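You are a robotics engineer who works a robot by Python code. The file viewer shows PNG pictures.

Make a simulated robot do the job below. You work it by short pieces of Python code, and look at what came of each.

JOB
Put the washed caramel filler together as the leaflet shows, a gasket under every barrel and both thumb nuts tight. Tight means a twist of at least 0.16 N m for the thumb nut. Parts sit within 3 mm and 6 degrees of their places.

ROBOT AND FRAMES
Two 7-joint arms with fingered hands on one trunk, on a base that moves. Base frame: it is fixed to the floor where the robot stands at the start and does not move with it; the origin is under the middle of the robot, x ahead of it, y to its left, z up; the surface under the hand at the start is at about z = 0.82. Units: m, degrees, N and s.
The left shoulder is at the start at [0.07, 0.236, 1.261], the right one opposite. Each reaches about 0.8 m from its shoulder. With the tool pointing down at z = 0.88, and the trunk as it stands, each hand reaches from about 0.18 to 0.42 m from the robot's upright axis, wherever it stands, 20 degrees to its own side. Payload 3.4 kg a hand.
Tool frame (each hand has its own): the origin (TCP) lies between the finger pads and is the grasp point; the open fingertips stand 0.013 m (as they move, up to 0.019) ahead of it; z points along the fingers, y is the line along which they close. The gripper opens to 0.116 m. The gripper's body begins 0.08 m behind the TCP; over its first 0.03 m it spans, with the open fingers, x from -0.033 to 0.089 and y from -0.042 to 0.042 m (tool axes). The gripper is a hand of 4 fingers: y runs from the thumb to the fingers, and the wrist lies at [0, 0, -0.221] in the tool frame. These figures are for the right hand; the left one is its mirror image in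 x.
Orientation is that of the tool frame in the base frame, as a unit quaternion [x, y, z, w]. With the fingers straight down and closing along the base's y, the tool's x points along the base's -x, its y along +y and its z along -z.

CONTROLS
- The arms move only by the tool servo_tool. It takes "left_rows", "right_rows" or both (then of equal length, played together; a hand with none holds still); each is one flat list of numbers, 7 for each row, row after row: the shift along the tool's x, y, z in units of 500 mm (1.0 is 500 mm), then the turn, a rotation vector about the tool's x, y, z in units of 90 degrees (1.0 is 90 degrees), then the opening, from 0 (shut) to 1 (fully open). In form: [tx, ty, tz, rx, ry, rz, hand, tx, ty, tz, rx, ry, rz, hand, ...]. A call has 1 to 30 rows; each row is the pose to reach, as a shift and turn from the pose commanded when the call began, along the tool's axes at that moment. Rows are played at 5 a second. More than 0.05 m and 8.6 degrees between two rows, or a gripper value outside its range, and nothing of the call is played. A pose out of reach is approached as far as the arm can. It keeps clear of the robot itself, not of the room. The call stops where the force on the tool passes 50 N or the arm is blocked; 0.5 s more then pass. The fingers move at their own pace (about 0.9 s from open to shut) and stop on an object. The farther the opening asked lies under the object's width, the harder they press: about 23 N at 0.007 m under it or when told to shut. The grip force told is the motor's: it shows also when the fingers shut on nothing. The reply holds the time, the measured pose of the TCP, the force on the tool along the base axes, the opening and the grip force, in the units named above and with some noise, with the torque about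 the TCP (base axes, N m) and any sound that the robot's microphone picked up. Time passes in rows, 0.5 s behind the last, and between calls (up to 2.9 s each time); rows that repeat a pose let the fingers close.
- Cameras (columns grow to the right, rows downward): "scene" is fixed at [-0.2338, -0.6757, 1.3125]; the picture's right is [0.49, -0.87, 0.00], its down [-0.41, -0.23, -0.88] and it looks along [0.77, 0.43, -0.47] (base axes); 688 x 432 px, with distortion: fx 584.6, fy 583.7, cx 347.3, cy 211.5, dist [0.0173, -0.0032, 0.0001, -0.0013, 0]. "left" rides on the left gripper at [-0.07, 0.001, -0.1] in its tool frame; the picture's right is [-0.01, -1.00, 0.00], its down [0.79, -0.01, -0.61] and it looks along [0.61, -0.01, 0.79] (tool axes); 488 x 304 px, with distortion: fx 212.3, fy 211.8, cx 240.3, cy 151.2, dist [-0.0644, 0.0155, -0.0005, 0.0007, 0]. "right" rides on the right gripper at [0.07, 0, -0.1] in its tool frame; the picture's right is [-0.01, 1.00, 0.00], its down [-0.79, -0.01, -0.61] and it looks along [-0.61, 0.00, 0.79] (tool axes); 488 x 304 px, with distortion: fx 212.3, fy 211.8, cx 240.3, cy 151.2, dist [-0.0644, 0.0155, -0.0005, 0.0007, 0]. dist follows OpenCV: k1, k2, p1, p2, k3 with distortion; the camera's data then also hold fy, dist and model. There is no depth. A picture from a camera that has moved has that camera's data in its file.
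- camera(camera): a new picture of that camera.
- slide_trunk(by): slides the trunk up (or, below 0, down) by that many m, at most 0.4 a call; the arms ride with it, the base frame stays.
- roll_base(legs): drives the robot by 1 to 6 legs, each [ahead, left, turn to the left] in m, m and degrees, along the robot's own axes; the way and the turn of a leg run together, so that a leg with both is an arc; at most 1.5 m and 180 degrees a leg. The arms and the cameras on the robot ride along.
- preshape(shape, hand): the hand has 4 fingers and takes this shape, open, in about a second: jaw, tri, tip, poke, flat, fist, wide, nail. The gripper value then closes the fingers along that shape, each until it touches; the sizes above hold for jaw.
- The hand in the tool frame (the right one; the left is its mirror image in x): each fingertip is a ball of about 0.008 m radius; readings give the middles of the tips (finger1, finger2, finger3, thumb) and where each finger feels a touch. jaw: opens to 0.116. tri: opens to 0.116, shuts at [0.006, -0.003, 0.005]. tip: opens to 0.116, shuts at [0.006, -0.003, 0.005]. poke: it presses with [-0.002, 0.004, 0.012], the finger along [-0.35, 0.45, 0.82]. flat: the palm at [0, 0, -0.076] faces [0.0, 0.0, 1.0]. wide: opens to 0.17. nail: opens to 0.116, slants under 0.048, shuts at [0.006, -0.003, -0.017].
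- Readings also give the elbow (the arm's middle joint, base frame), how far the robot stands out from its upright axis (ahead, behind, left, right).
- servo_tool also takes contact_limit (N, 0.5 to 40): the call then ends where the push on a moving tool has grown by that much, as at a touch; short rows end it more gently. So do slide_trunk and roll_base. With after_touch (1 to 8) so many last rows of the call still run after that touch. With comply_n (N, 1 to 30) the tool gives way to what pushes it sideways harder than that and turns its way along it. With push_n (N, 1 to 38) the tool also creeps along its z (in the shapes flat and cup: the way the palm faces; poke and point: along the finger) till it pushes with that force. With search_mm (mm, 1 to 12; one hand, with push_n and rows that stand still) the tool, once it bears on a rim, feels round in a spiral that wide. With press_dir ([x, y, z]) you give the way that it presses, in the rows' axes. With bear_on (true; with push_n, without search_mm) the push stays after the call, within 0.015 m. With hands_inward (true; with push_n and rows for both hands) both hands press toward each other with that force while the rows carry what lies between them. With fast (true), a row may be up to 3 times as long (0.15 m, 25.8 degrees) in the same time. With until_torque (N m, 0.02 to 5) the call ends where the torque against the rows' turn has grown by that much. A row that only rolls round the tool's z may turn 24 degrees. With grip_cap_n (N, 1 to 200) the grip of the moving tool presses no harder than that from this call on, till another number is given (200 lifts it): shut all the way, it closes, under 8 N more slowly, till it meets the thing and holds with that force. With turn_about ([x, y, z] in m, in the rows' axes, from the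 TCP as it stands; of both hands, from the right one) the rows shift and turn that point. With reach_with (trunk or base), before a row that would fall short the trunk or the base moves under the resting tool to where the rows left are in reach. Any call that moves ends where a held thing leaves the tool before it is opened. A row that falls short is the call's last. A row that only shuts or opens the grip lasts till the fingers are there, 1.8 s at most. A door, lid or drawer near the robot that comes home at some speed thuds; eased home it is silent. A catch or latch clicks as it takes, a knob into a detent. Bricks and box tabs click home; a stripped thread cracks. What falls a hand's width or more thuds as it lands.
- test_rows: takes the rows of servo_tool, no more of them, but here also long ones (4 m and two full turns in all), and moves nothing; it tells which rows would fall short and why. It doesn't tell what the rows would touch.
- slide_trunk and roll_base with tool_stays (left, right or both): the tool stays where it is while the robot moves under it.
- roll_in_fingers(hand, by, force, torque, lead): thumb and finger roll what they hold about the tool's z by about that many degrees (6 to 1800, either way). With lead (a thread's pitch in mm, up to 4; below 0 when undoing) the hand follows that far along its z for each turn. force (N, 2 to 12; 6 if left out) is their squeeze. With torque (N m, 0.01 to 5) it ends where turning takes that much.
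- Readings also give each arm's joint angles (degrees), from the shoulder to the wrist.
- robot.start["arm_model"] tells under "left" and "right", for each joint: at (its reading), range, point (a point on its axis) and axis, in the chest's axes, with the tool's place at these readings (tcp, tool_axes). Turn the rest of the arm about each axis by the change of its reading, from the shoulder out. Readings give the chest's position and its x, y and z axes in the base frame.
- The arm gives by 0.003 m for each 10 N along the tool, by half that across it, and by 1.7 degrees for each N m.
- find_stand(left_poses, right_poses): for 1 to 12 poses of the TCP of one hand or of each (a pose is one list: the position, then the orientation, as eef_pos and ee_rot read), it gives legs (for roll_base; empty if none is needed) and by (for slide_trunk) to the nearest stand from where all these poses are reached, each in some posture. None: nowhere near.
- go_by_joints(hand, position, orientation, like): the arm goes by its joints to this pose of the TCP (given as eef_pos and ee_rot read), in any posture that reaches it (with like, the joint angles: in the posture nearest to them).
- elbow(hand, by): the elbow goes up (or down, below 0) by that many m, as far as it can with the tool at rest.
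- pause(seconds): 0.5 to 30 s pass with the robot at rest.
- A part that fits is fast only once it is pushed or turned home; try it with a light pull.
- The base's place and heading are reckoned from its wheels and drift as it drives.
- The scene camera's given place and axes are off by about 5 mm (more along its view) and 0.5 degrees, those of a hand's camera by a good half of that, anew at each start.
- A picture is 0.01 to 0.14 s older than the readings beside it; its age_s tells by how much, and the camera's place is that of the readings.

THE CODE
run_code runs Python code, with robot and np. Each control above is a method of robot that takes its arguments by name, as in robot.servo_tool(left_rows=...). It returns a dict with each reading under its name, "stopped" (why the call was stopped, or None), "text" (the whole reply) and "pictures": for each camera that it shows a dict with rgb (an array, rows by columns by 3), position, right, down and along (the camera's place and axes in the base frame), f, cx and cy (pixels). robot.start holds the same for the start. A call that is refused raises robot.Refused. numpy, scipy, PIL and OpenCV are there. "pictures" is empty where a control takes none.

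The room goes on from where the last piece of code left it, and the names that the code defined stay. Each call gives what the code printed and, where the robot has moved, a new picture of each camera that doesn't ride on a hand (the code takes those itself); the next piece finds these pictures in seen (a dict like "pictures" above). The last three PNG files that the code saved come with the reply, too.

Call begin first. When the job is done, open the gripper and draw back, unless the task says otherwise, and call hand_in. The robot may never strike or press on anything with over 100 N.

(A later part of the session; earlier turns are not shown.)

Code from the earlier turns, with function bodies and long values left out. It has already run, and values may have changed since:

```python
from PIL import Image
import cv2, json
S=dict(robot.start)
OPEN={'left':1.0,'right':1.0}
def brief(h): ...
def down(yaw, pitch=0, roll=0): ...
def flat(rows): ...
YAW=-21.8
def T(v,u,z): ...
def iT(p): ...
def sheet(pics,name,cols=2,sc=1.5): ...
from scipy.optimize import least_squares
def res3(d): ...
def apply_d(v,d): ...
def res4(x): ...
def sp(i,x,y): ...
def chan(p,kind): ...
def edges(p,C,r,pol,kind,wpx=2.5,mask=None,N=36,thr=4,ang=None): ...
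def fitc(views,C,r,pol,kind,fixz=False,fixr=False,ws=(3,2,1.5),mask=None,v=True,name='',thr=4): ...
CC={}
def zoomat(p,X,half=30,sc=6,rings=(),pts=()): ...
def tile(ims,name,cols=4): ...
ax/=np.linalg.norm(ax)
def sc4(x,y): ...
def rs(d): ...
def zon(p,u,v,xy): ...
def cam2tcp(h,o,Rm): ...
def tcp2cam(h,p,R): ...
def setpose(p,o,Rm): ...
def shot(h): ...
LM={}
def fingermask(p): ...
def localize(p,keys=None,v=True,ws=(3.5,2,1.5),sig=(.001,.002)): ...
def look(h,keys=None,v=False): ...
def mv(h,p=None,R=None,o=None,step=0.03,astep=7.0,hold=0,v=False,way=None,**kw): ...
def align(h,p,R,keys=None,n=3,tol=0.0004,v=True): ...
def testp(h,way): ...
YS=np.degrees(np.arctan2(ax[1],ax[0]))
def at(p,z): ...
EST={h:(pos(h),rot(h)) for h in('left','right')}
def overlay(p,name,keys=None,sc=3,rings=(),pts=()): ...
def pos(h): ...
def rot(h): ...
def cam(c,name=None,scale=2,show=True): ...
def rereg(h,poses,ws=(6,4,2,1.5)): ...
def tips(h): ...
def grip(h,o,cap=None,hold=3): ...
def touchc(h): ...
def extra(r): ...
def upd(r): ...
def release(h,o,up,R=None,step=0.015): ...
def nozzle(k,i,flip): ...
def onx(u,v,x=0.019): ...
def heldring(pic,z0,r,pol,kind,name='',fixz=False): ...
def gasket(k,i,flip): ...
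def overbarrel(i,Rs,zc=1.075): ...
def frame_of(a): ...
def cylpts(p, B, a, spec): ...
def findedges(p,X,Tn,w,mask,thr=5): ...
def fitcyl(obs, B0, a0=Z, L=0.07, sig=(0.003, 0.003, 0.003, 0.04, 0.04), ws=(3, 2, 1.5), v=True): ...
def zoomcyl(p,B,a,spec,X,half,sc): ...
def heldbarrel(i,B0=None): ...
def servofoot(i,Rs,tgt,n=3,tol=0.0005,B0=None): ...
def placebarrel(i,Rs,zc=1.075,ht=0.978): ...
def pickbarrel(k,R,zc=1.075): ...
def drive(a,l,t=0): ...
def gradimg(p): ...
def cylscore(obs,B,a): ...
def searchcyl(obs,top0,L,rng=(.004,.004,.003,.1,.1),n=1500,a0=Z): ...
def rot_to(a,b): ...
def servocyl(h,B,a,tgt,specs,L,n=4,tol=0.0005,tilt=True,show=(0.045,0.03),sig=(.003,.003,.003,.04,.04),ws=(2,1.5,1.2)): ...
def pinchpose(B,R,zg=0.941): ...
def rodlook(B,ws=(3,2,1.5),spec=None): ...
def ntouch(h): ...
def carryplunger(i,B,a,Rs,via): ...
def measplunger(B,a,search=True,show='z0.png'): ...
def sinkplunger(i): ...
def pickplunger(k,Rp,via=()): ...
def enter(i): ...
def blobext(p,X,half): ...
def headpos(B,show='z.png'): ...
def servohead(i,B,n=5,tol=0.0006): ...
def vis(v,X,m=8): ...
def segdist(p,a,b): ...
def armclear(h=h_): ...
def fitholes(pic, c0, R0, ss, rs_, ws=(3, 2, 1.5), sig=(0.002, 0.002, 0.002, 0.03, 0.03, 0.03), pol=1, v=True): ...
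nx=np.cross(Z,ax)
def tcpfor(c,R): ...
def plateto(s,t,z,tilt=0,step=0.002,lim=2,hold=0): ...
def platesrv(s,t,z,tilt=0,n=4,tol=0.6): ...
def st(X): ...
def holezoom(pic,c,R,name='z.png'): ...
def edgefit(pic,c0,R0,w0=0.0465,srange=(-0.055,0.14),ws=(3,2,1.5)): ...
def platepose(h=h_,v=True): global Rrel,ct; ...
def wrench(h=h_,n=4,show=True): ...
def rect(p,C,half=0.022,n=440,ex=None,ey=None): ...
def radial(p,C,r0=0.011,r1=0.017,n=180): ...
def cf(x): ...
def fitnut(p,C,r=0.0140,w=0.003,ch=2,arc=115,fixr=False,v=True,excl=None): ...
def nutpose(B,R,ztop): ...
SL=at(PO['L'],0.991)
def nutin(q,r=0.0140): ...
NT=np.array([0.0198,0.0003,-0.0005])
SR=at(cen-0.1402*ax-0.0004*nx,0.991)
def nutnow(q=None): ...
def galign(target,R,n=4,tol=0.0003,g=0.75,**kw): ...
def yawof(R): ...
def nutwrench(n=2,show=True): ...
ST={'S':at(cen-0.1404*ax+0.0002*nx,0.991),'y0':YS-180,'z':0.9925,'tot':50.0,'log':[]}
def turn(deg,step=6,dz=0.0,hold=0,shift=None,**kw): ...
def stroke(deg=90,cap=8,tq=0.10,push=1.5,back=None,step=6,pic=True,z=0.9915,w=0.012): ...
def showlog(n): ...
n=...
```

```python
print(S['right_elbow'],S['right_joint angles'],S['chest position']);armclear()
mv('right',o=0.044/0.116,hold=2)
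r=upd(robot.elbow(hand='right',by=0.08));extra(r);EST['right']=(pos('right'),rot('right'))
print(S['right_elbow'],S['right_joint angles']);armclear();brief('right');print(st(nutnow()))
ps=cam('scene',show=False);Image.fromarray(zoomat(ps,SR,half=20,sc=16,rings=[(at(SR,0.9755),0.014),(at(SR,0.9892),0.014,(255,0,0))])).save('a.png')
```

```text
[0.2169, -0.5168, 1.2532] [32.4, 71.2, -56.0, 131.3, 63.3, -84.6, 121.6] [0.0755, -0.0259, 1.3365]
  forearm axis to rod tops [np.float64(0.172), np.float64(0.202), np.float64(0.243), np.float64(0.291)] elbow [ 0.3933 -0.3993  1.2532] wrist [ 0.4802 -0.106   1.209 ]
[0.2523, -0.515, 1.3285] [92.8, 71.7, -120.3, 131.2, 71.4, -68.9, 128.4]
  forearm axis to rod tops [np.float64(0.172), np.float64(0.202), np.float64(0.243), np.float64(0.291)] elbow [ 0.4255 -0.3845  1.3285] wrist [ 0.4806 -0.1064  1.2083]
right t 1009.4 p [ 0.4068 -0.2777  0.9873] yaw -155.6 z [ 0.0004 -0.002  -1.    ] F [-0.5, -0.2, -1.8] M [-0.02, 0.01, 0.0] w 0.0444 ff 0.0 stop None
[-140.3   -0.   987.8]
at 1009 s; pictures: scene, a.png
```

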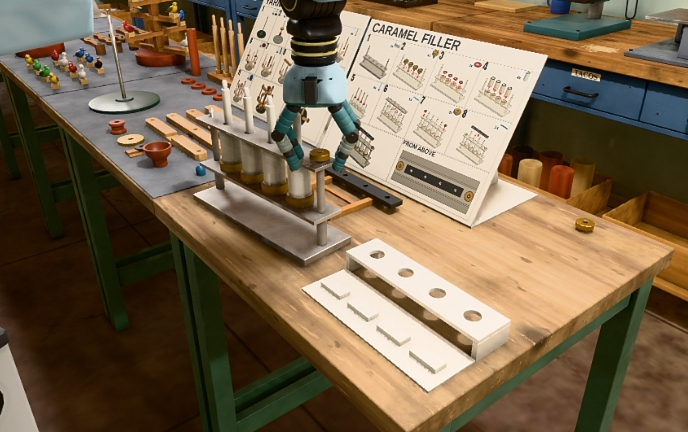

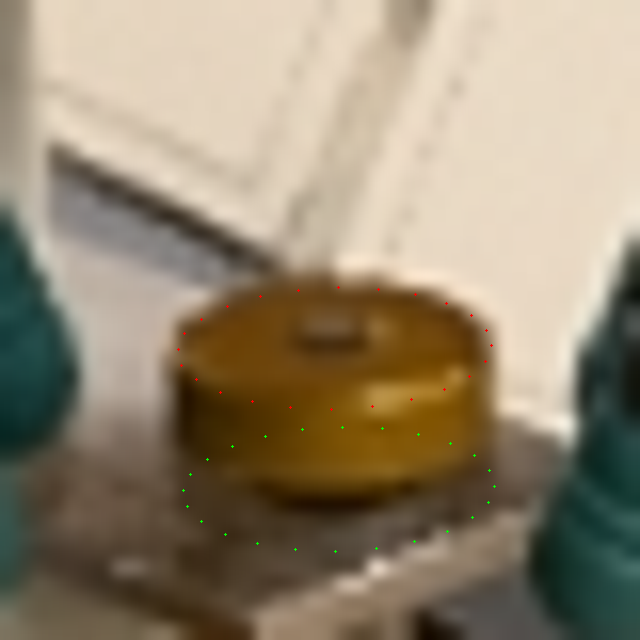

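```python
mv('right',at(EST['right'][0],0.990),EST['right'][1],hold=1)
n=0
for k in range(4):
    n+=1
    if not stroke(z=0.9905,push=1.2): break
showlog(n);print(S['right_elbow'])
```

```text
stroke 90 tot 1308 [-141.1   -0.3  991.2] [-141.     2.1  990. ] F0 [-0.2  1.2 -0.6] F [0.1 0.8 0.9] Mz 0.078 ff 8.0 nt 2 stop None
stroke 90 tot 1398 [-140.1    0.4  990.8] [-140.1    0.2  989.6] F0 [-1.3  0.8  0.6] F [-0.4 -0.6  1.2] Mz 0.033 ff 8.1 nt 2 stop None
stroke 90 tot 1487 [-140.9    0.7  990.5] [-140.5    1.9  989.1] F0 [1.1 0.4 1.2] F [0.3 0.3 1.2] Mz 0.051 ff 8.0 nt 2 stop None
  >> stopped in row 15 (right hand): the torque grew by the amount asked; the commanded pose is now the measured one
stroke 89 tot 1577 [-142.    -0.5  990.1] [-138.2    1.9  989.8] F0 [-0.7 -1.6  1. ] F [0.1 0.7 1.1] Mz 0.120 ff 7.6 nt 2 stop stopped in row 15 (right hand): the torque grew by the amount asked; the commanded pose is now the measured one
[0.2373, -0.5153, 1.3019]
at 1057 s; pictures: scene, b.png
```

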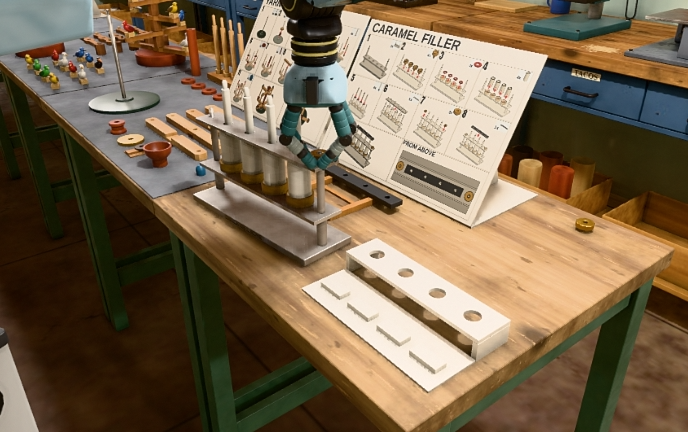

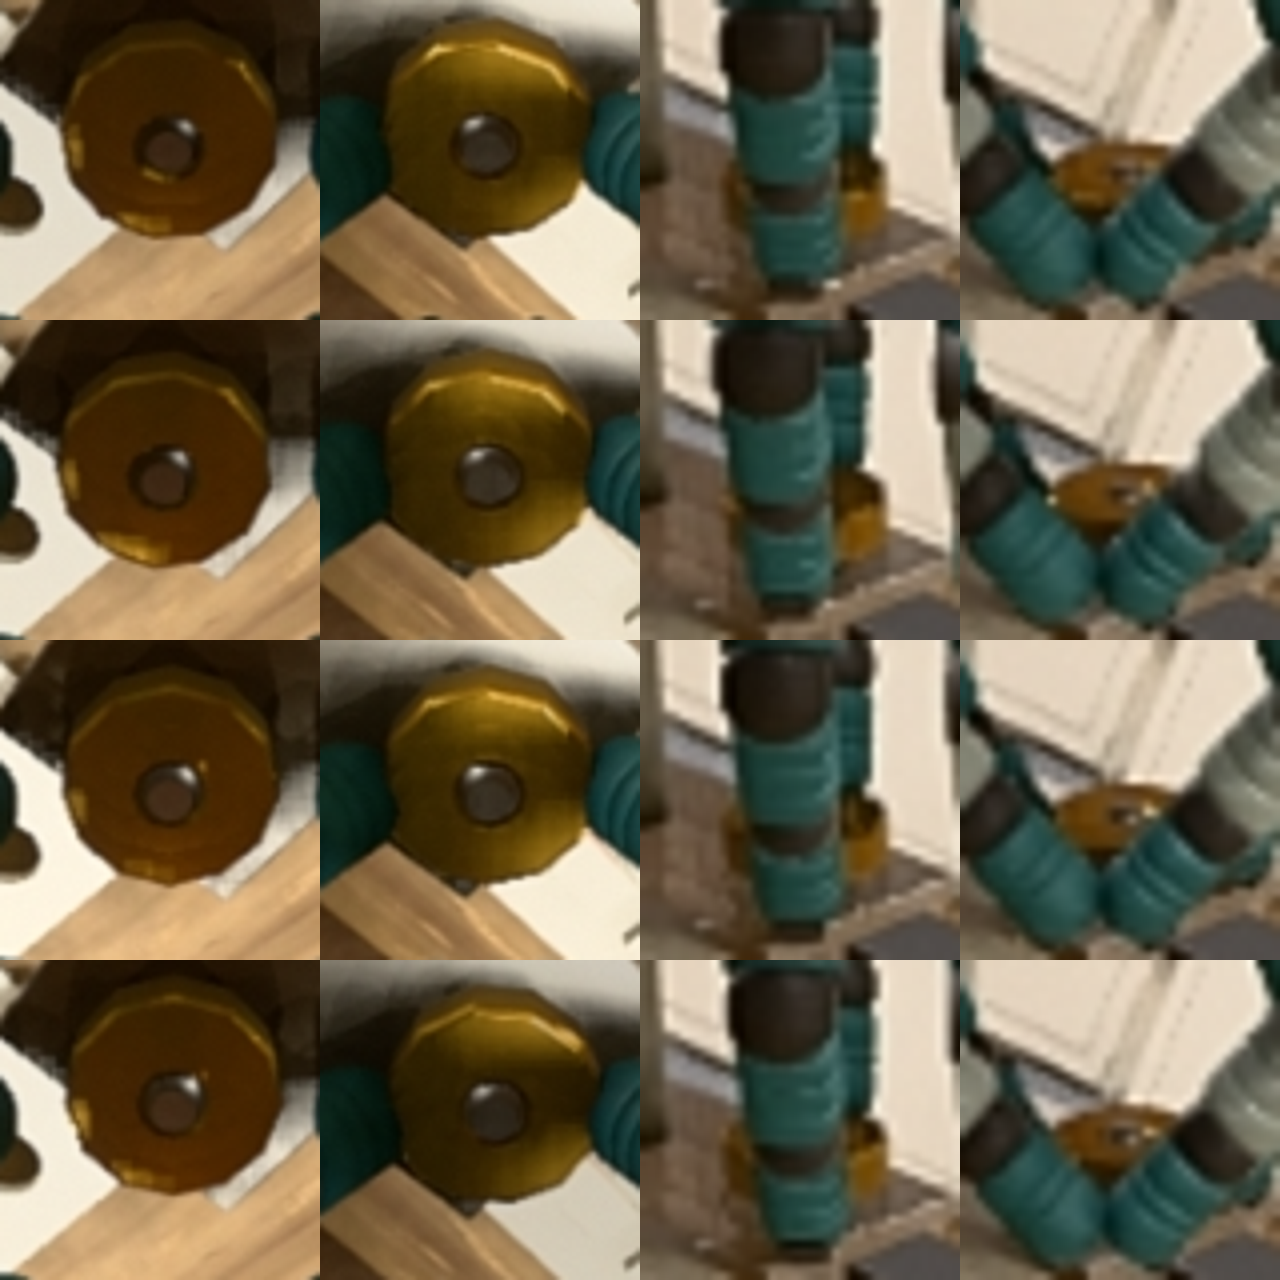

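```python
def flats(p,C,r=0.0140,v=True):
    C,_=fitnut(p,C,arc=110,v=False,ch=2)
    th,rr,im=radial(p,C,r-0.0015,r+0.0015,360)
    d=C-p['position'];a0=np.arctan2(d[1],d[0]);m=np.abs((th-a0+np.pi)%(2*np.pi)-np.pi)<np.radians(105)
    g=np.gradient(cv2.GaussianBlur(np.ascontiguousarray(im[...,2]),(9,3),2),axis=1); re=rr[np.argmax(g,1)]
    t=th[m];A=np.c_[np.ones(len(t)),np.cos(t),np.sin(t),np.cos(2*t),np.sin(2*t),np.cos(12*t),np.sin(12*t)]
    o=least_squares(lambda x:(A@x-re[m]*1000),[14,0,0,0,0,0,0],loss='cauchy',f_scale=0.2)
    corner=np.degrees(np.arctan2(o.x[6],o.x[5]))/12;amp=np.hypot(o.x[5],o.x[6])
    if v: print('  corner at %.1f amp %.2f'%(corner,amp),'centre',st(C),'in tool',np.round(p['R'].inv().apply(C-p['tcp'])*1000,1))
    return corner+15,C
def rewind(yoff,z):
    ycur=yawof(rot('right'));ycur=ST['y0']+((ycur-ST['y0']+180)%360-180)
    mv('right',o=0.040/0.116,hold=2);y1=ST['y0']+yoff
    ys=np.linspace(ycur,y1,max(2,int(abs(y1-ycur)/7.5)+2))[1:]
    mv('right',way=[(nutpose(ST['S'],down(y),z),down(y),None) for y in ys],astep=8,hold=2)
rewind(35,0.990)
q=look('right',v=True);fl,C=flats(q,at(ST['S'],0.988))
print('yaw',yawof(q['R']),'flat-aligned offsets',[round((fl+30*k-ST['y0']),1) for k in range(-6,0)])
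Image.fromarray(np.clip(rect(q,C,ex=q['R'].apply([0,1,0])).astype(float)*1.7,0,255).astype(np.uint8)).save('a.png')
```

```text
loc ['pb0', 'pb1', 'pb2', 'rk1', 'rk3', 'n2'] d [-0.5  0.   0.4 -1.6 -0.2 -2.1] res 0.15
  corner at 4.7 amp 0.15 centre [-139.9   -0.2  988. ] in tool [22.6  1.2  0.6]
yaw -71.78916605327697 flat-aligned offsets [np.float64(-53.7), np.float64(-23.7), np.float64(6.3), np.float64(36.3), np.float64(66.3), np.float64(96.3)]
at 1062 s; pictures: scene, a.png
```

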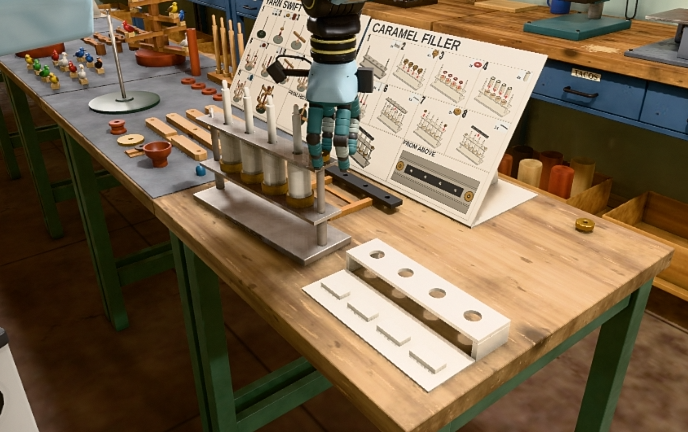

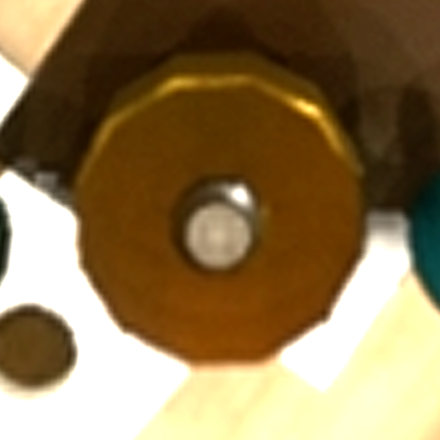

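```python
NT=np.array([0.0190,0.0,0.0005])
Rt=down(ST['y0']+36.3)
q=galign(nutpose(C,Rt,0.988),Rt,n=4,tol=0.0004,contact_limit=3)
fl,C2=flats(q,at(ST['S'],0.988))
Fz,Mz0=nutwrench(n=4)
grip('right',0.012/0.116,cap=10,hold=3)
grip('right',0.008/0.116,cap=20,hold=3);print(S.get('right_touch'))
nutwrench(n=3)
TL=[]
for k in range(10):
    r=turn(3,step=1.5,hold=1,until_torque=0.15)
    F,Mn=nutwrench(n=2);TL.append(shot('right'))
    if Mn[2]>0.22 or np.linalg.norm(F)>7 or ntouch('right')<2: break
tile([zoomat(a,nutnow(a),half=40,sc=4) for a in [q]+TL],'b.png')
```

```text
err s,t,z [ 3.93  0.64 -0.12] deg 1.47
  err s,t,z [ 1.05  0.37 -0.74] deg 0.15
  err s,t,z [ 0.79  0.02 -0.09] deg 0.13
  err s,t,z [ 0.23 -0.47 -0.75] deg 0.44
  err s,t,z [ 0.53 -0.03 -0.01] deg 0.09
  corner at 5.7 amp 0.22 centre [-139.8   -0.1  988. ] in tool [19.6  0.4  0.5]
  F(s,t,z) [ 0.14 -0.03  0.01] M about nut [0.011 0.009 0.004] yaw -70.3 nut [-139.9    0.2  987.3] ff 0.0
  grip w 0.0236 ff 9.7 F [-1.7, -0.5, 1.7] tips [[18.8, 19.8, 3.6], [-19.0, 7.2, -0.4], [-19.5, -7.6, 0.3], [19.0, -19.4, 4.2]]
  grip w 0.0231 ff 20.2 F [-1.7, -1.6, -0.6] tips [[19.1, 19.2, 3.9], [-18.6, 5.8, -0.6], [-19.3, -5.6, -1.3], [19.0, -19.4, 4.2]]
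[[0.0191, 0.0151, 0.0035], None, None, [0.0188, -0.0144, 0.0037]]
  F(s,t,z) [-2.51  0.45 -0.03] M about nut [-0.025 -0.014 -0.045] yaw -70.3 nut [-141.8   -0.4  986.1] ff 19.6
  F(s,t,z) [-0.92  1.58  0.02] M about nut [-0.049  0.015 -0.025] yaw -73.2 nut [-141.3   -1.7  986.6] ff 19.7
  F(s,t,z) [-1.07  0.52  0.16] M about nut [0.008 0.028 0.001] yaw -76.0 nut [-140.2    0.5  986.2] ff 20.2
  F(s,t,z) [-1.25 -0.82  0.96] M about nut [-0.024  0.005  0.123] yaw -79.0 nut [-140.7   -0.1  986.7] ff 20.2
  F(s,t,z) [-0.41  0.1  -0.08] M about nut [-0.011 -0.001  0.125] yaw -82.0 nut [-140.5    0.1  987.4] ff 20.2
  F(s,t,z) [0.68 0.05 0.28] M about nut [0.01  0.001 0.199] yaw -85.0 nut [-138.9    0.8  988.1] ff 20.2
  F(s,t,z) [0.24 0.33 0.87] M about nut [-0.007  0.001  0.231] yaw -87.6 nut [-139.3   -0.1  987.2] ff 20.0
at 1084 s; pictures: scene, b.png
```

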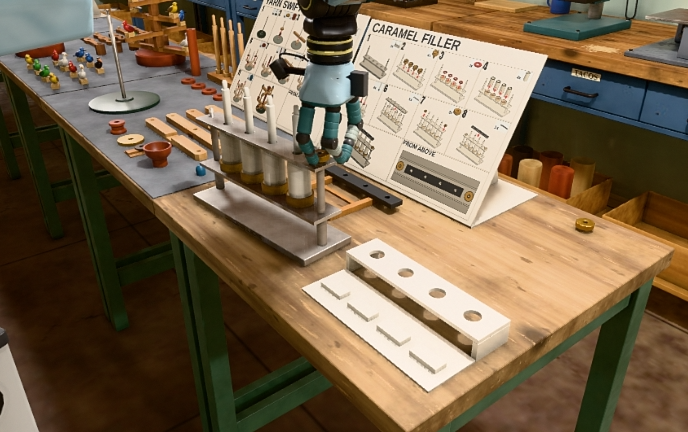

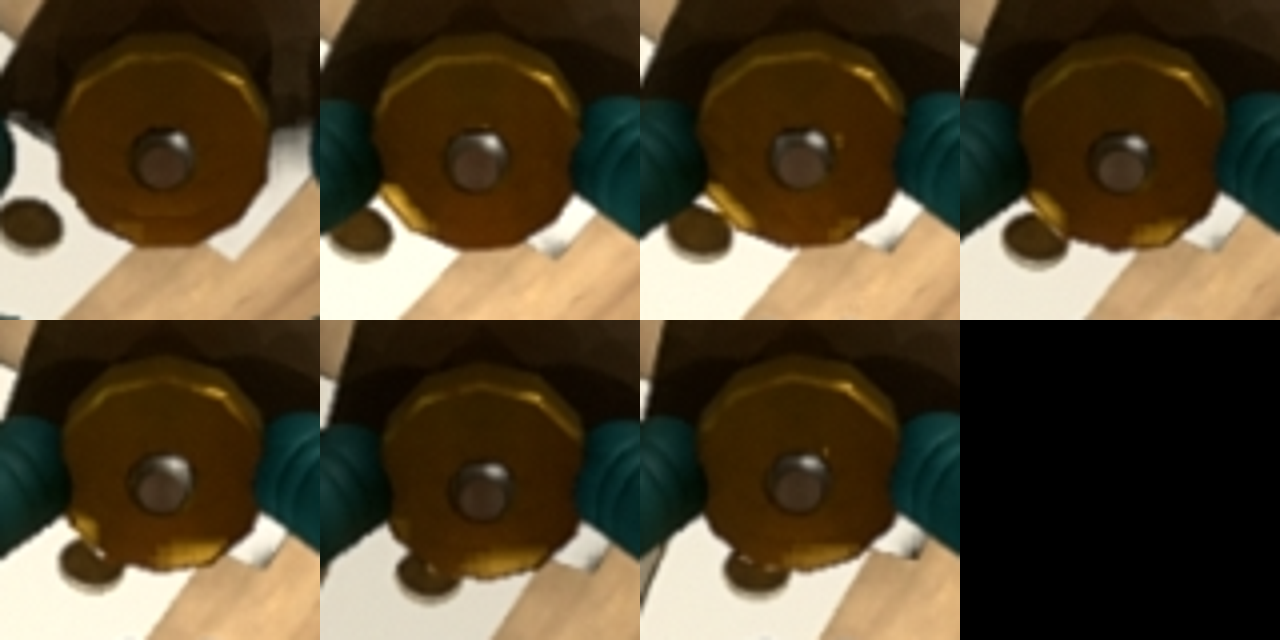

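```python
F,Mn=nutwrench(n=6)
for k in range(3):
    if Mn[2]>0.255: break
    r=turn(2,step=1,hold=1,until_torque=0.12)
    F,Mn=nutwrench(n=4)
qa=shot('right');flats(qa,at(ST['S'],0.988))
mv('right',o=0.040/0.116,hold=3)
nutwrench(n=3)
qb=look('right');flR,CR=flats(qb,at(ST['S'],0.988))
p0,R0=EST['right'];mv('right',at(p0,1.09),R0,step=0.015,hold=1,contact_limit=5,v=True)
qc=look('right',v=True)
tile([zoomat(a,CR,half=40,sc=5) for a in (qa,qb,qc)],'b.png')
ps=cam('scene',show=False);Image.fromarray(zoomat(ps,SR,half=20,sc=16)).save('a.png')
```

```text
F(s,t,z) [0.15 0.27 0.76] M about nut [ 0.007 -0.005  0.239] yaw -87.6 nut [-139.3   -0.1  987.2] ff 19.9
  F(s,t,z) [-0.82  1.56  1.08] M about nut [0.006 0.025 0.275] yaw -89.7 nut [-139.5   -0.4  987.2] ff 19.7
  corner at 6.9 amp 0.18 centre [-140.2    0.   988. ] in tool [18.4 -0.6 -0.3]
  F(s,t,z) [ 0.1   0.09 -0.08] M about nut [0.    0.009 0.012] yaw -90.1 nut [-139.3   -1.   986.8] ff 0.1
  corner at 6.0 amp 0.20 centre [-140.5   -0.5  988. ] in tool [18.7 -0.4 -0.6]
right t 1097.8 p [ 0.4237 -0.2892  1.0902] yaw -90.1 z [-0.0042  0.0042 -1.    ] F [0.4, 0.4, 0.6] M [0.02, 0.04, 0.01] w 0.0406 ff 0.1 stop None
   elbow [0.2289, -0.5252, 1.326] joints [83.7, 77.9, -88.4, 133.1, 86.2, -87.3, 55.4]
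  loc ['pb0', 'pb1', 'rk1', 'rk2', 'rk3'] d [ 0.3  0.6 -0.4 -0.9  1.3 -1.4] res 0.11
at 1098 s; pictures: scene, b.png, a.png
```

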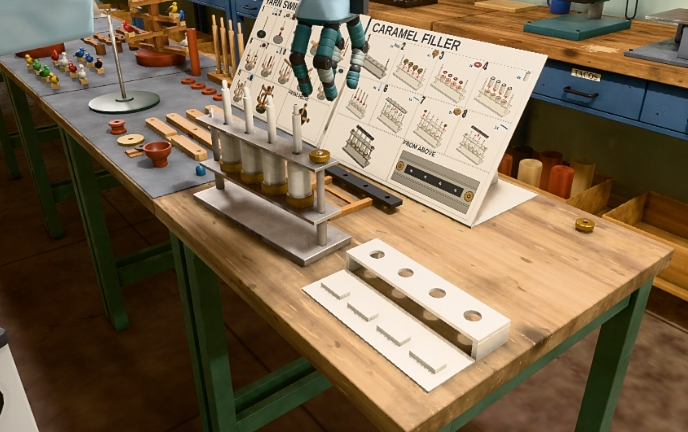

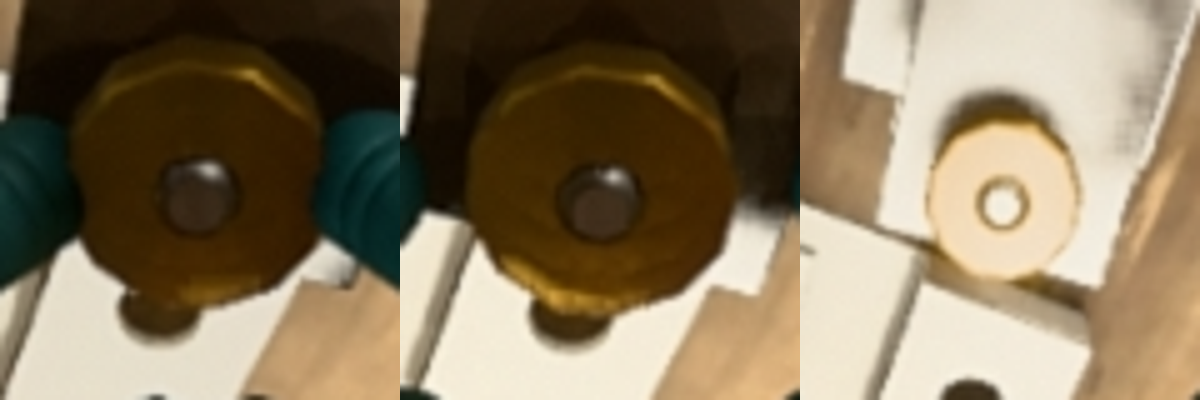

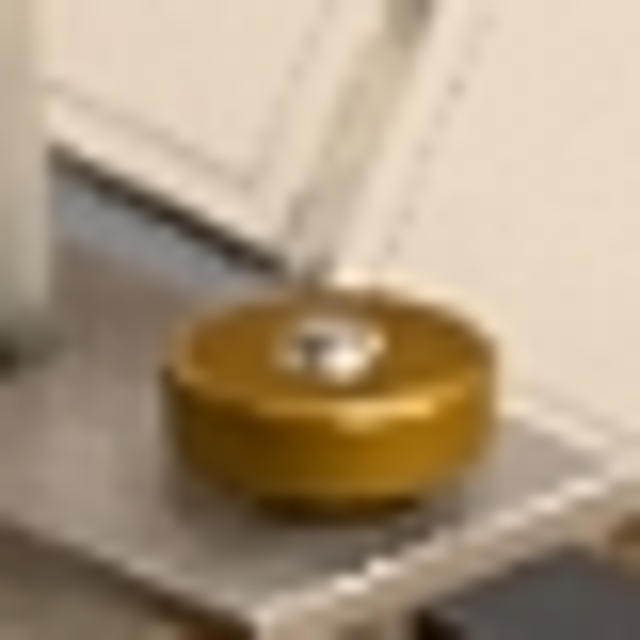

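```python
for a in TL: print('%.1f'%yawof(a['R']),end=' ');flats(a,at(ST['S'],0.988))
for a,b,_,_ in ST['log'][-3:]:
    print('%.1f'%yawof(a['R']),end=' ');flats(a,at(ST['S'],0.988));print('%.1f'%yawof(b['R']),end=' ');flats(b,at(ST['S'],0.988))
tile([np.clip(rect(a,at(ST['S'],0.988),n=300).astype(float)*1.7,0,255).astype(np.uint8) for a in [ST['log'][-1][0],ST['log'][-1][1],q]+TL+[qa,qb]],'b.png',cols=4)
```

```text
-73.2   corner at 3.7 amp 0.19 centre [-140.9   -0.7  988. ] in tool [19.9 -0.6 -0.9]
-76.0   corner at 4.5 amp 0.24 centre [-139.3    1.   988. ] in tool [20.1  0.  -1.3]
-79.0   corner at 3.5 amp 0.15 centre [-140.1    0.   988. ] in tool [19.5  0.2 -0.8]
-82.0   corner at 7.1 amp 0.19 centre [-140.8   -0.1  988. ] in tool [18.7  0.1 -0.1]
-85.0   corner at 11.2 amp 0.08 centre [-140.9   -0.3  988. ] in tool [16.7  0.3  0.6]
-87.6   corner at 7.1 amp 0.11 centre [-139.8    0.3  988. ] in tool [18.6 -0.6 -0.3]
-65.6   corner at -13.1 amp 0.21 centre [-140.1    0.2  988. ] in tool [19.2  0.7  2.6]
-155.1   corner at -3.2 amp 0.14 centre [-140.6    0.2  988. ] in tool [19.5  0.7  1.1]
-64.9   corner at -5.7 amp 0.19 centre [-140.2    0.4  988. ] in tool [20.2  1.2  2.5]
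-154.7   corner at -2.7 amp 0.21 centre [-140.2    1.4  988. ] in tool [20.3  0.5  0.6]
-64.6   corner at -4.8 amp 0.19 centre [-139.5    0.2  988. ] in tool [21.7  1.8  1.9]
-153.8   corner at 6.7 amp 0.27 centre [-139.     0.9  988. ] in tool [20.   1.5  1.3]
at 1098 s; pictures: b.png
```

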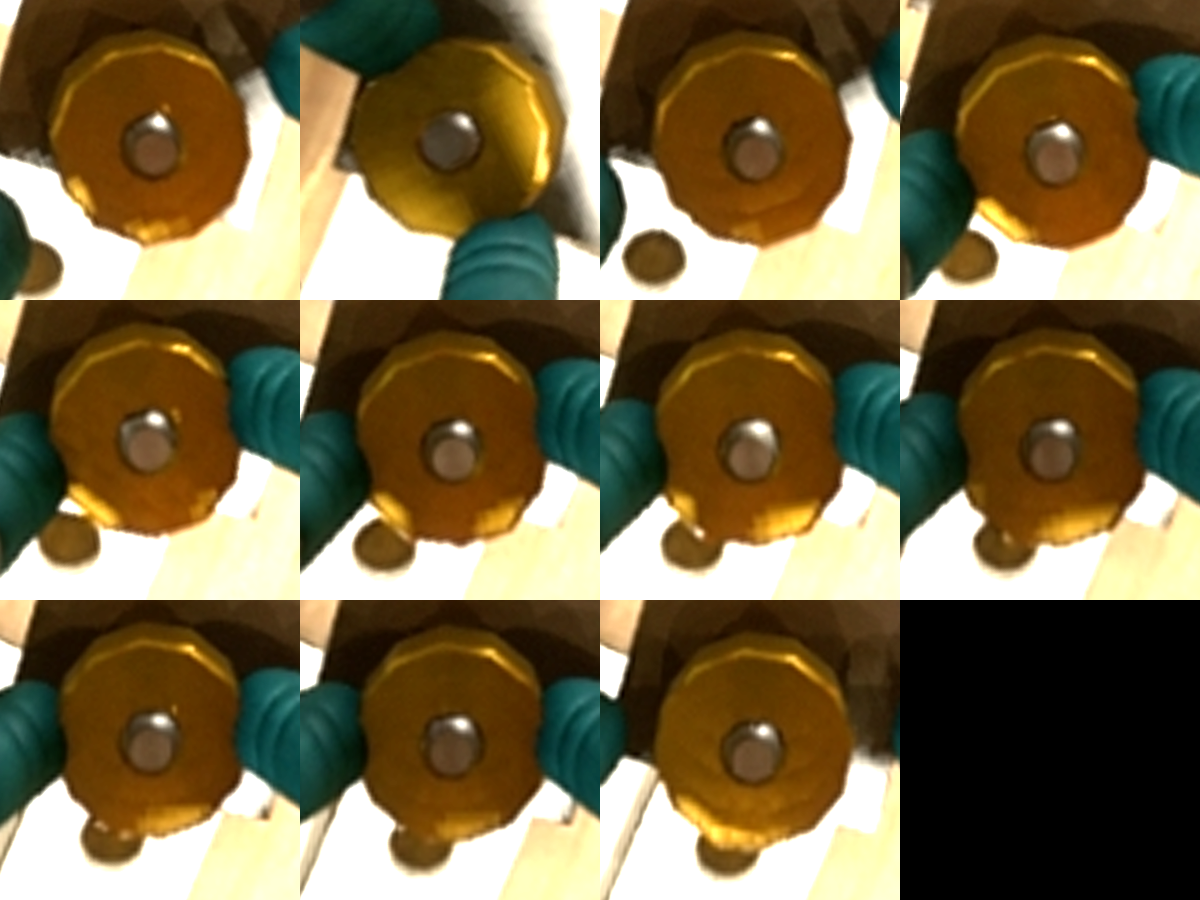

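```python
LM['nR']=LM['n2']; LM.pop('nR')
mv('right',way=[(at(EST['right'][0],1.11),None,None),(T(0.61,-0.26,1.10),down(YAW),0.5)],hold=1,v=True)
print(S['robot x, y, heading'],S['chest position'],iT(pos('left')),S['stands out'])
x,y,hd=S['robot x, y, heading']
drive(0.158-x,-0.146-y)
print(S['robot x, y, heading'],iT(pos('right')),iT(pos('left')),S['chest position'])
N2=CC['n2'][0].copy()
testp('right',[(pinchpose(N2,down(YAW),0.95),down(YAW)),(pinchpose(N2,down(YAW),0.83),down(YAW))])
```

```text
right t 1100.9 p [ 0.4694 -0.4658  1.0988] yaw -22.2 z [-0.0043 -0.0012 -1.    ] F [-0.1, 1.0, 0.0] M [0.0, 0.01, -0.02] w 0.0568 ff 0.0 stop None
   elbow [0.1731, -0.5356, 1.3336] joints [81.0, 90.0, -83.9, 108.5, 89.0, -87.4, -49.3]
[0.0739, -0.0264, 0.1] [0.0752, -0.0264, 1.3357] [0.1791 0.4022 1.1962] [0.447, 0.263, 0.57, 0.568]
[0.155, -0.1467, 0.3] None
[0.155, -0.1467, 0.3] [ 0.7296 -0.3377  1.0991] [0.2994 0.3249 1.1968] [0.159, -0.1443, 1.3367]
5 right hand would fall short: row 4, 5 (row 4: the arm is stretched; short by 0.008 m and 0.0 degrees; the last pose is in reach with the trunk moved by -0.1 m; with reach_with the robot looks for a place from which the rows are in reach)
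at 1104 s; pictures: scene
```

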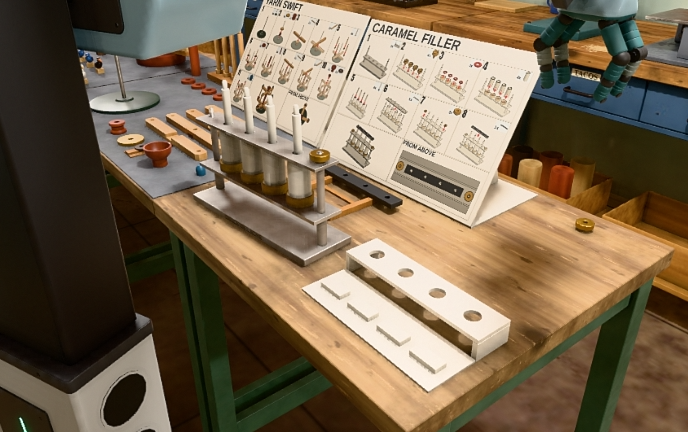

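```python
r=upd(robot.slide_trunk(by=-0.11));extra(r)
for k in EST: EST[k]=(pos(k),rot(k))
print(S['chest position'],iT(pos('right')),iT(pos('left')))
R=down(YAW)
rereg('right',[(T(0.62,-0.30,1.02),down(YAW-25)),(T(0.70,-0.31,0.99),down(YAW-50))],ws=(7,4,2,1.5))
testp('right',[(pinchpose(N2,R,0.95),R),(pinchpose(N2,R,0.83),R)])
q=look('right',v=True);overlay(q,'a.png',sc=2)
print(S['right_elbow'],S['right_joint angles'])
```

```text
[0.1585, -0.1441, 1.2282] [ 0.7301 -0.3375  0.9897] [0.2989 0.3244 1.0873]
  reg [ 2.1 -2.   0.3] [-2.1 -0.9 -0.7]
  reg [0. 0. 0.] [0. 0. 0.]
OFF [0.0004 0.0005 0.    ] [ 0.      0.     -0.0015]
5 every row is in reach
  no landmarks
[0.2495, -0.6552, 1.227] [77.6, 91.7, -81.1, 117.4, 88.6, -86.5, 7.7]
at 1110 s; pictures: scene, a.png
```

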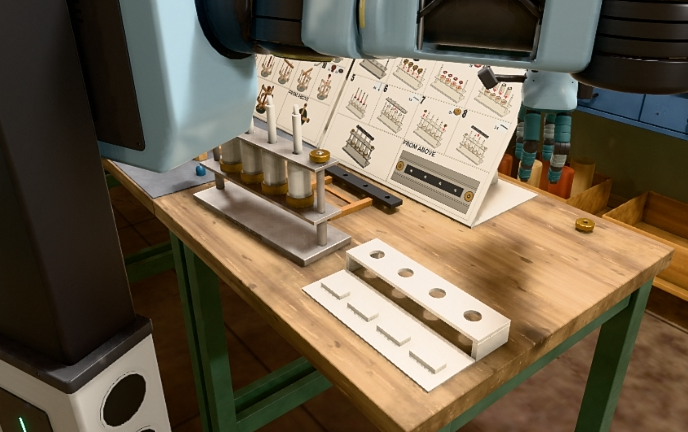

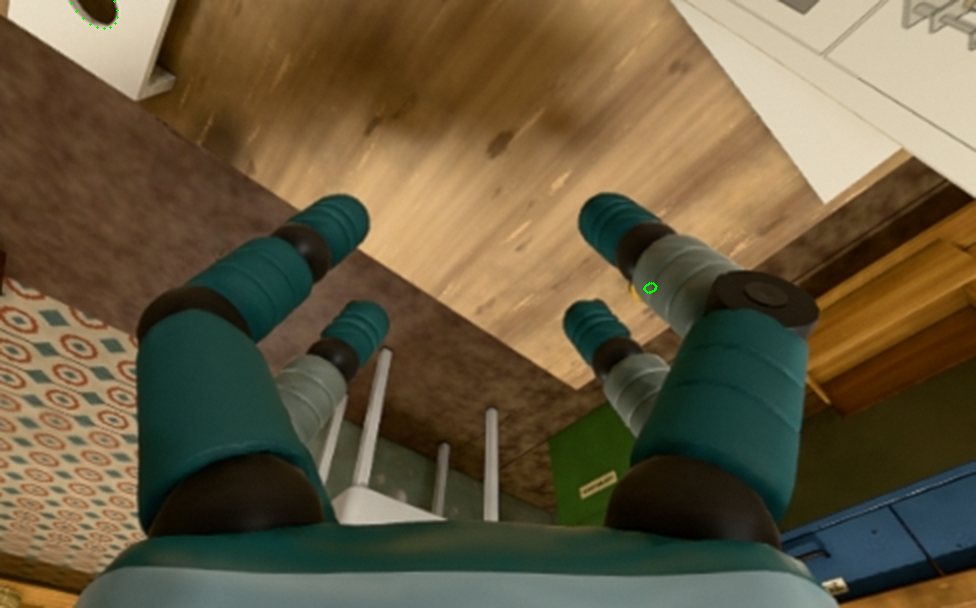

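```python
LM.pop('n2',None)
N2=at(N2,0.8347)
mv('right',T(0.70,-0.315,0.98),R,hold=0)
mv('right',pinchpose(N2,R,0.92),R,o=0.45,step=0.025,hold=2,contact_limit=6,v=True)
qa=look('right');fl,Ca=flats(qa,N2)
mv('right',pinchpose(Ca,R,0.865),R,step=0.02,hold=2,contact_limit=4,v=True)
qb=look('right');fl2,Cb=flats(qb,Ca)
print(Ca-N2,Cb-N2,fl,fl2)
overlay(qb,'a.png',sc=2,rings=[(Cb,0.014)])
tile([np.clip(rect(a,c).astype(float)*1.4,0,255).astype(np.uint8) for a,c in ((qa,Ca),(qb,Cb))],'b.png')
```

```text
right t 1120.1 p [ 0.7121 -0.6209  0.9235] yaw -21.7 z [-0.0043 -0.0012 -1.    ] F [0.3, 0.0, 0.0] M [0.02, 0.01, -0.03] w 0.052 ff 0.2 stop None
   elbow [0.4115, -0.5803, 1.1905] joints [78.4, 52.8, -85.2, 50.6, 87.3, -82.2, -70.6]
  corner at -7.9 amp 0.14 centre [-395.2 -355.2  834.7] in tool [20.3 -2.  89.6]
right t 1123.1 p [ 0.7112 -0.6249  0.8679] yaw -21.9 z [ 0.0008  0.0039 -1.    ] F [-0.7, 0.4, 0.7] M [-0.01, 0.04, 0.0] w 0.052 ff 0.1 stop None
   elbow [0.4201, -0.5661, 1.1651] joints [71.8, 49.4, -84.3, 44.6, 87.7, -75.6, -73.5]
  corner at -14.7 amp 0.19 centre [-395.  -355.6  834.7] in tool [20.4  1.5 33. ]
[-0.0007 -0.0005  0.    ] [-0.0003 -0.0005  0.    ] 7.132753231710755 0.2594446109614026
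at 1123 s; pictures: scene, a.png, b.png
```

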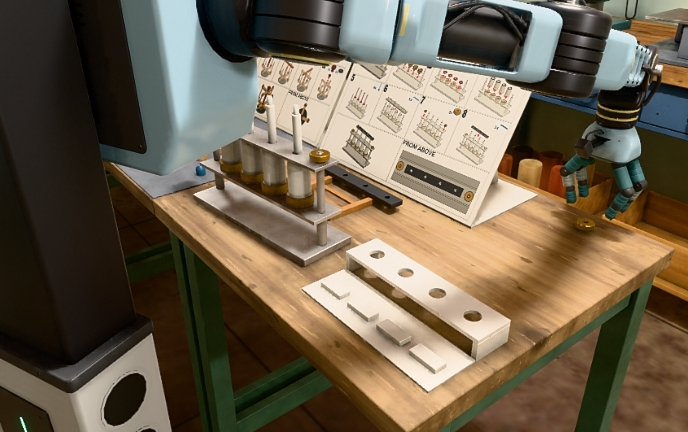

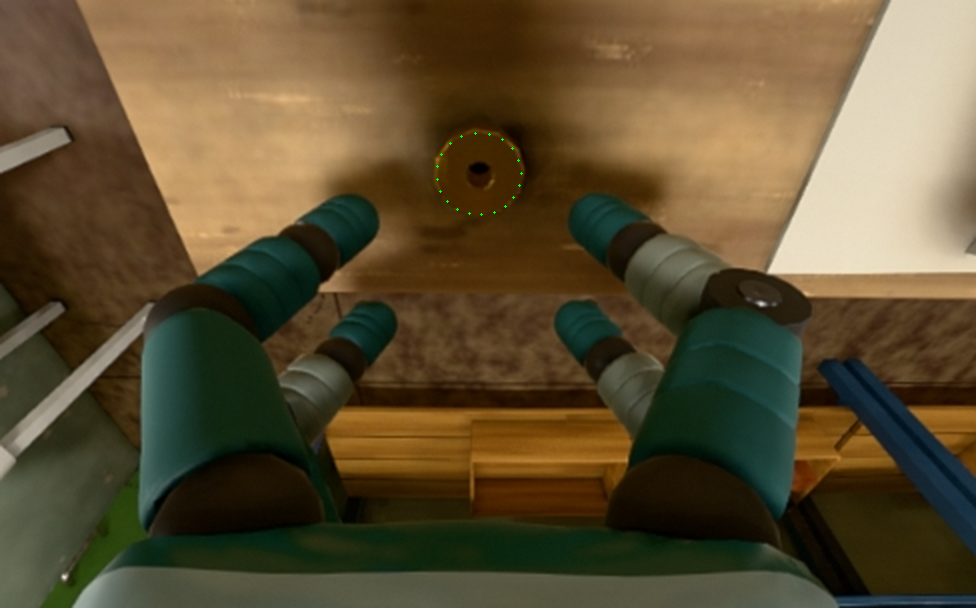

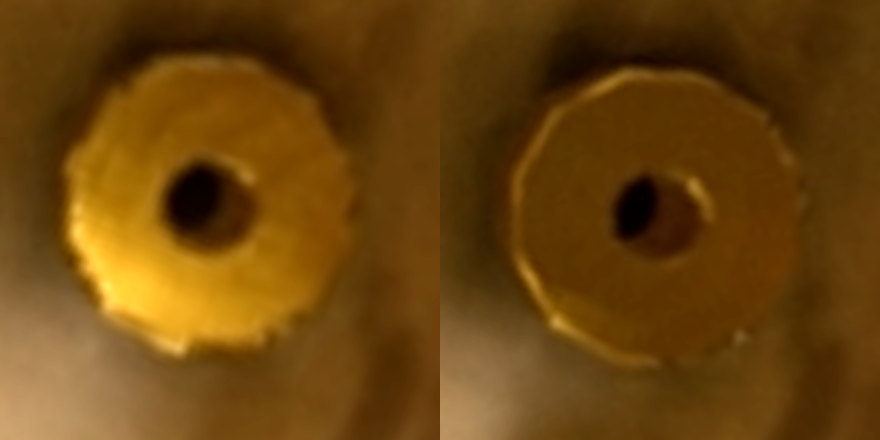

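```python
R=down(-29.8);C=Cb.copy()
mv('right',pinchpose(C,R,0.848),R,o=0.36,hold=2)
q=look('right');C,_=fitnut(q,C,arc=100)
mv('right',pinchpose(C,R,0.8305),R,step=0.005,hold=2,contact_limit=3,v=True)
for k in range(5):
    q=look('right');C,_=fitnut(q,C,arc=100)
    e=q['R'].inv().apply(C-q['tcp'])-[0.0188,0,0]
    if (np.hypot(e[0],e[1])<0.0005 and abs(e[2])<0.001) or k==4: break
    mv('right',EST['right'][0]+0.7*(pinchpose(C,R,0.8305)-EST['right'][0]),R,hold=2,contact_limit=3)
brief('right')
overlay(q,'a.png',sc=2,keys=[],rings=[(C,0.014)],pts=list(tips('right')))
```

```text
nut [ 0.6919 -0.6139  0.8347] r 0.0138 res 0.27 in tool [17.9 -0.2 17.9]
right t 1125.9 p [ 0.709  -0.625   0.8348] yaw -29.7 z [ 0.0014 -0.0024 -1.    ] F [-0.2, 0.1, 1.3] M [0.01, -0.02, -0.03] w 0.0428 ff 0.1 stop None
   elbow [0.4254, -0.559, 1.1505] joints [68.1, 46.3, -83.5, 39.3, 87.5, -72.2, -67.6]
  nut [ 0.6925 -0.6154  0.8347] r 0.0138 res 0.33 in tool [18.9  0.7  0.3]
  nut [ 0.6917 -0.615   0.8347] r 0.0139 res 0.20 in tool [19.9 -0.1 -0.9]
  nut [ 0.6925 -0.6156  0.8347] r 0.0138 res 0.26 in tool [18.3  0.2  0.3]
right t 1127.5 p [ 0.7086 -0.6251  0.8345] yaw -29.9 z [ 0.0009 -0.0044 -1.    ] F [-0.2, 0.3, -0.7] M [-0.05, -0.02, 0.01] w 0.0428 ff 0.1 stop None
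at 1128 s; pictures: scene, a.png
```

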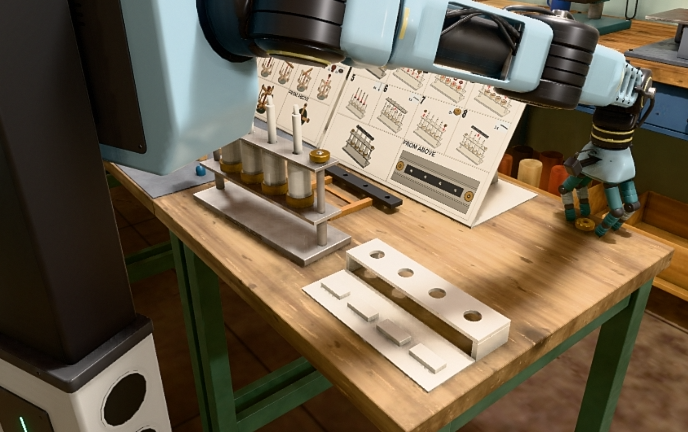

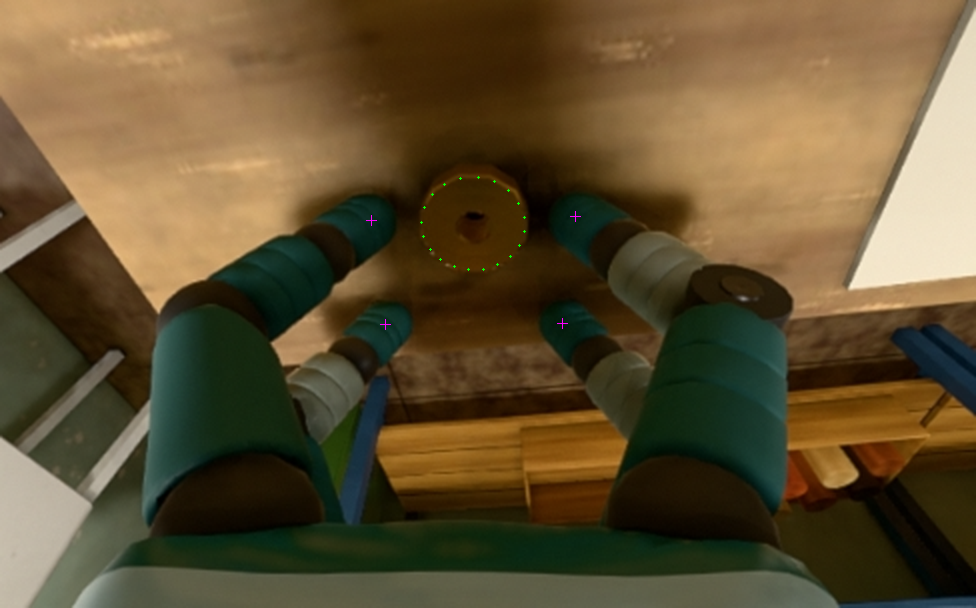

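```python
grip('right',0.021/0.116,cap=7,hold=4)
grip('right',0.012/0.116,cap=8,hold=4)
print(S.get('right_touch'))
q=look('right');C,_=fitnut(q,C,arc=70)
NT2=q['R'].inv().apply(C-q['tcp'])
if S['right_finger_force']>5 and ntouch('right')>=2:
    p0,R0=EST['right']
    mv('right',at(p0,p0[2]+0.02),R0,step=0.007,hold=2,v=True)
    print(S.get('right_touch'),S['right_fingertips'])
q2=look('right')
sheet([q,q2],'a.png',sc=1.5)
ps=cam('scene',show=False);Image.fromarray(zoomat(ps,at(N2,0.85),half=30,sc=10)).save('b.png')
```

```text
grip w 0.0229 ff 6.5 F [0.8, -0.2, 0.6] tips [[20.1, 19.9, 4.8], [-17.9, 8.8, 0.6], [-19.3, -7.3, 1.6], [19.5, -19.3, 3.9]]
  grip w 0.0228 ff 7.9 F [-0.2, -0.2, -1.3] tips [[20.1, 19.9, 4.8], [-18.7, 7.6, 1.3], [-18.7, -7.8, -1.2], [19.5, -19.3, 3.9]]
[[0.0198, 0.0142, 0.005], None, None, [0.018, -0.0146, 0.0038]]
  nut [ 0.6923 -0.6163  0.8347] r 0.0134 res 0.16 in tool [18.  -0.6  0.2]
right t 1131.8 p [ 0.7083 -0.6262  0.8548] yaw -29.9 z [-0.001  -0.0039 -1.    ] F [0.2, 0.1, -0.4] M [-0.01, -0.03, 0.02] w 0.0228 ff 8.5 stop None
   elbow [0.4176, -0.5687, 1.1666] joints [71.0, 48.6, -86.3, 43.3, 88.9, -73.5, -65.8]
[[0.0187, 0.0137, 0.0054], None, None, [0.0186, -0.0148, 0.0042]] [[0.0201, 0.0199, 0.0048], [-0.0187, 0.0076, 0.0013], [-0.0187, -0.0078, -0.0012], [0.0195, -0.0193, 0.0039]]
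at 1132 s; pictures: scene, a.png, b.png
```

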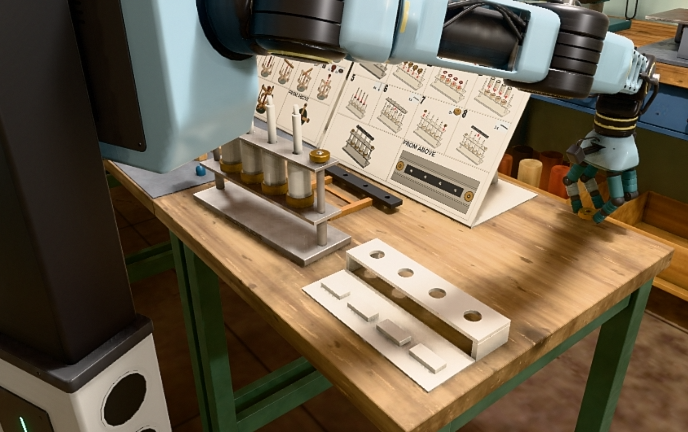

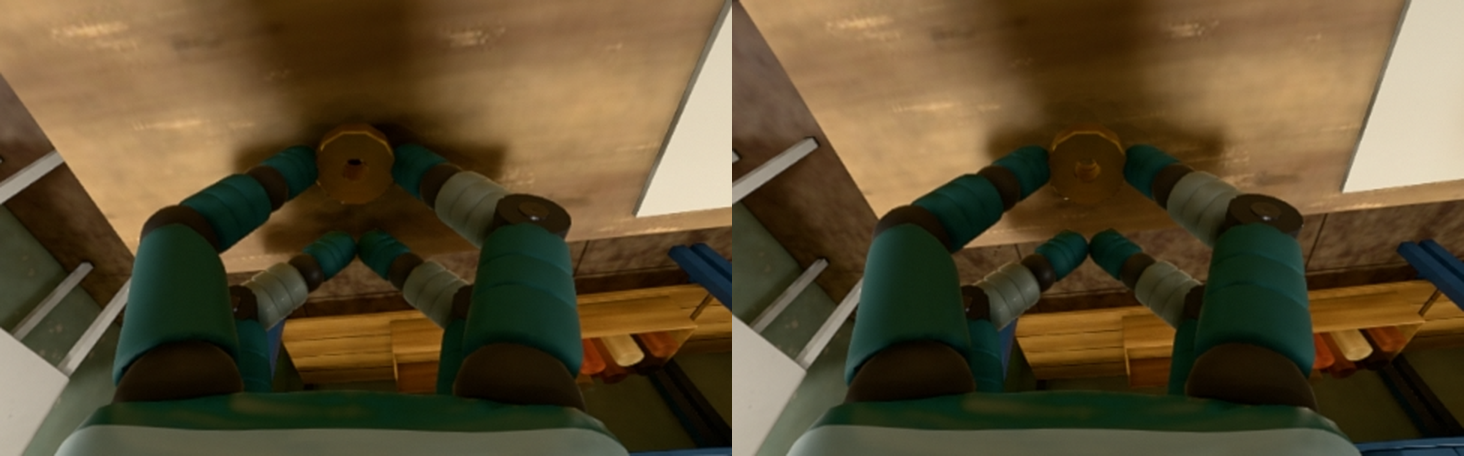

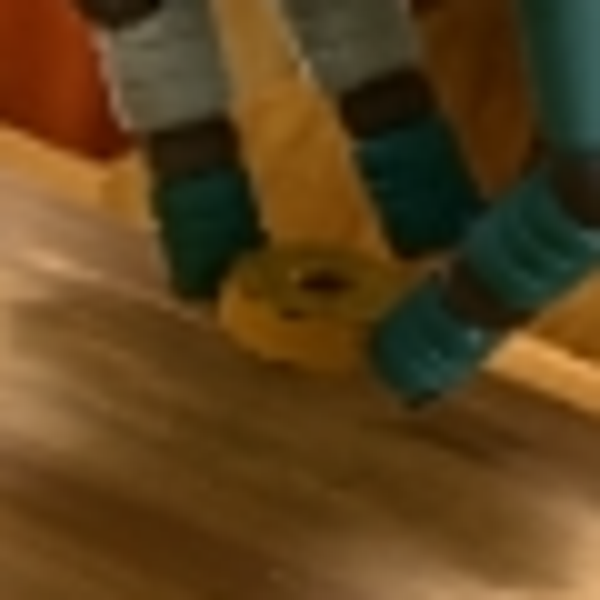

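```python
p0,R0=EST['right']
mv('right',way=[(at(p0,0.90),R0,None),(T(0.72,-0.33,0.93),down(YAW),None)],step=0.02,hold=1,v=True)
r=upd(robot.slide_trunk(by=0.11));extra(r)
for k in EST: EST[k]=(pos(k),rot(k))
print(S['chest position'],ntouch('right'))
x,y,hd=S['robot x, y, heading']
drive(0.074-x,-0.022-y)
print(S['robot x, y, heading'],iT(pos('right')),iT(pos('left')),S['chest position'],ntouch('right'))
rereg('right',[(T(0.60,-0.20,1.05),down(YAW-70)),(T(0.60,-0.10,1.11),down(YAW))],ws=(7,4,2,1.5))
q=look('right',v=True);overlay(q,'a.png',sc=2)
RL=down(YS)
testp('right',[(nutpose(SL,RL,1.11),RL),(nutpose(SL,RL,0.988),RL),(nutpose(SL,down(YS+55),0.988),down(YS+55)),(nutpose(SL,down(YS-55),0.988),down(YS-55))])
```

```text
right t 1135.0 p [ 0.5454 -0.5739  0.9299] yaw -21.7 z [ 0.0043  0.0012 -1.    ] F [0.1, -0.8, -0.3] M [0.0, 0.03, 0.01] w 0.0228 ff 7.8 stop None
   elbow [0.2555, -0.6533, 1.2227] joints [69.8, 89.7, -83.2, 110.4, 85.1, -77.1, -47.2]
[0.1595, -0.1447, 1.3368] 2
[0.0768, -0.0244, 0.1] None
[0.0768, -0.0244, 0.1] [ 0.6025 -0.2455  1.0397] [0.1825 0.4087 1.1958] [0.08, -0.0239, 1.3367] 2
  reg [-1.9  0.8  0.7] [-0.2  0.8 -0.3]
  reg [-1.9  1.1 -0.2] [ 0.5  0.6 -0.4]
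OFF [-0.0014  0.0016  0.    ] [ 0.      0.     -0.0018]
  loc ['pb0', 'pb1', 'pb2', 'pb3'] d [ 0.1 -0.2 -0.   0.3  0.1  0. ] res 0.10
16 every row is in reach
at 1145 s; pictures: scene, a.png
```

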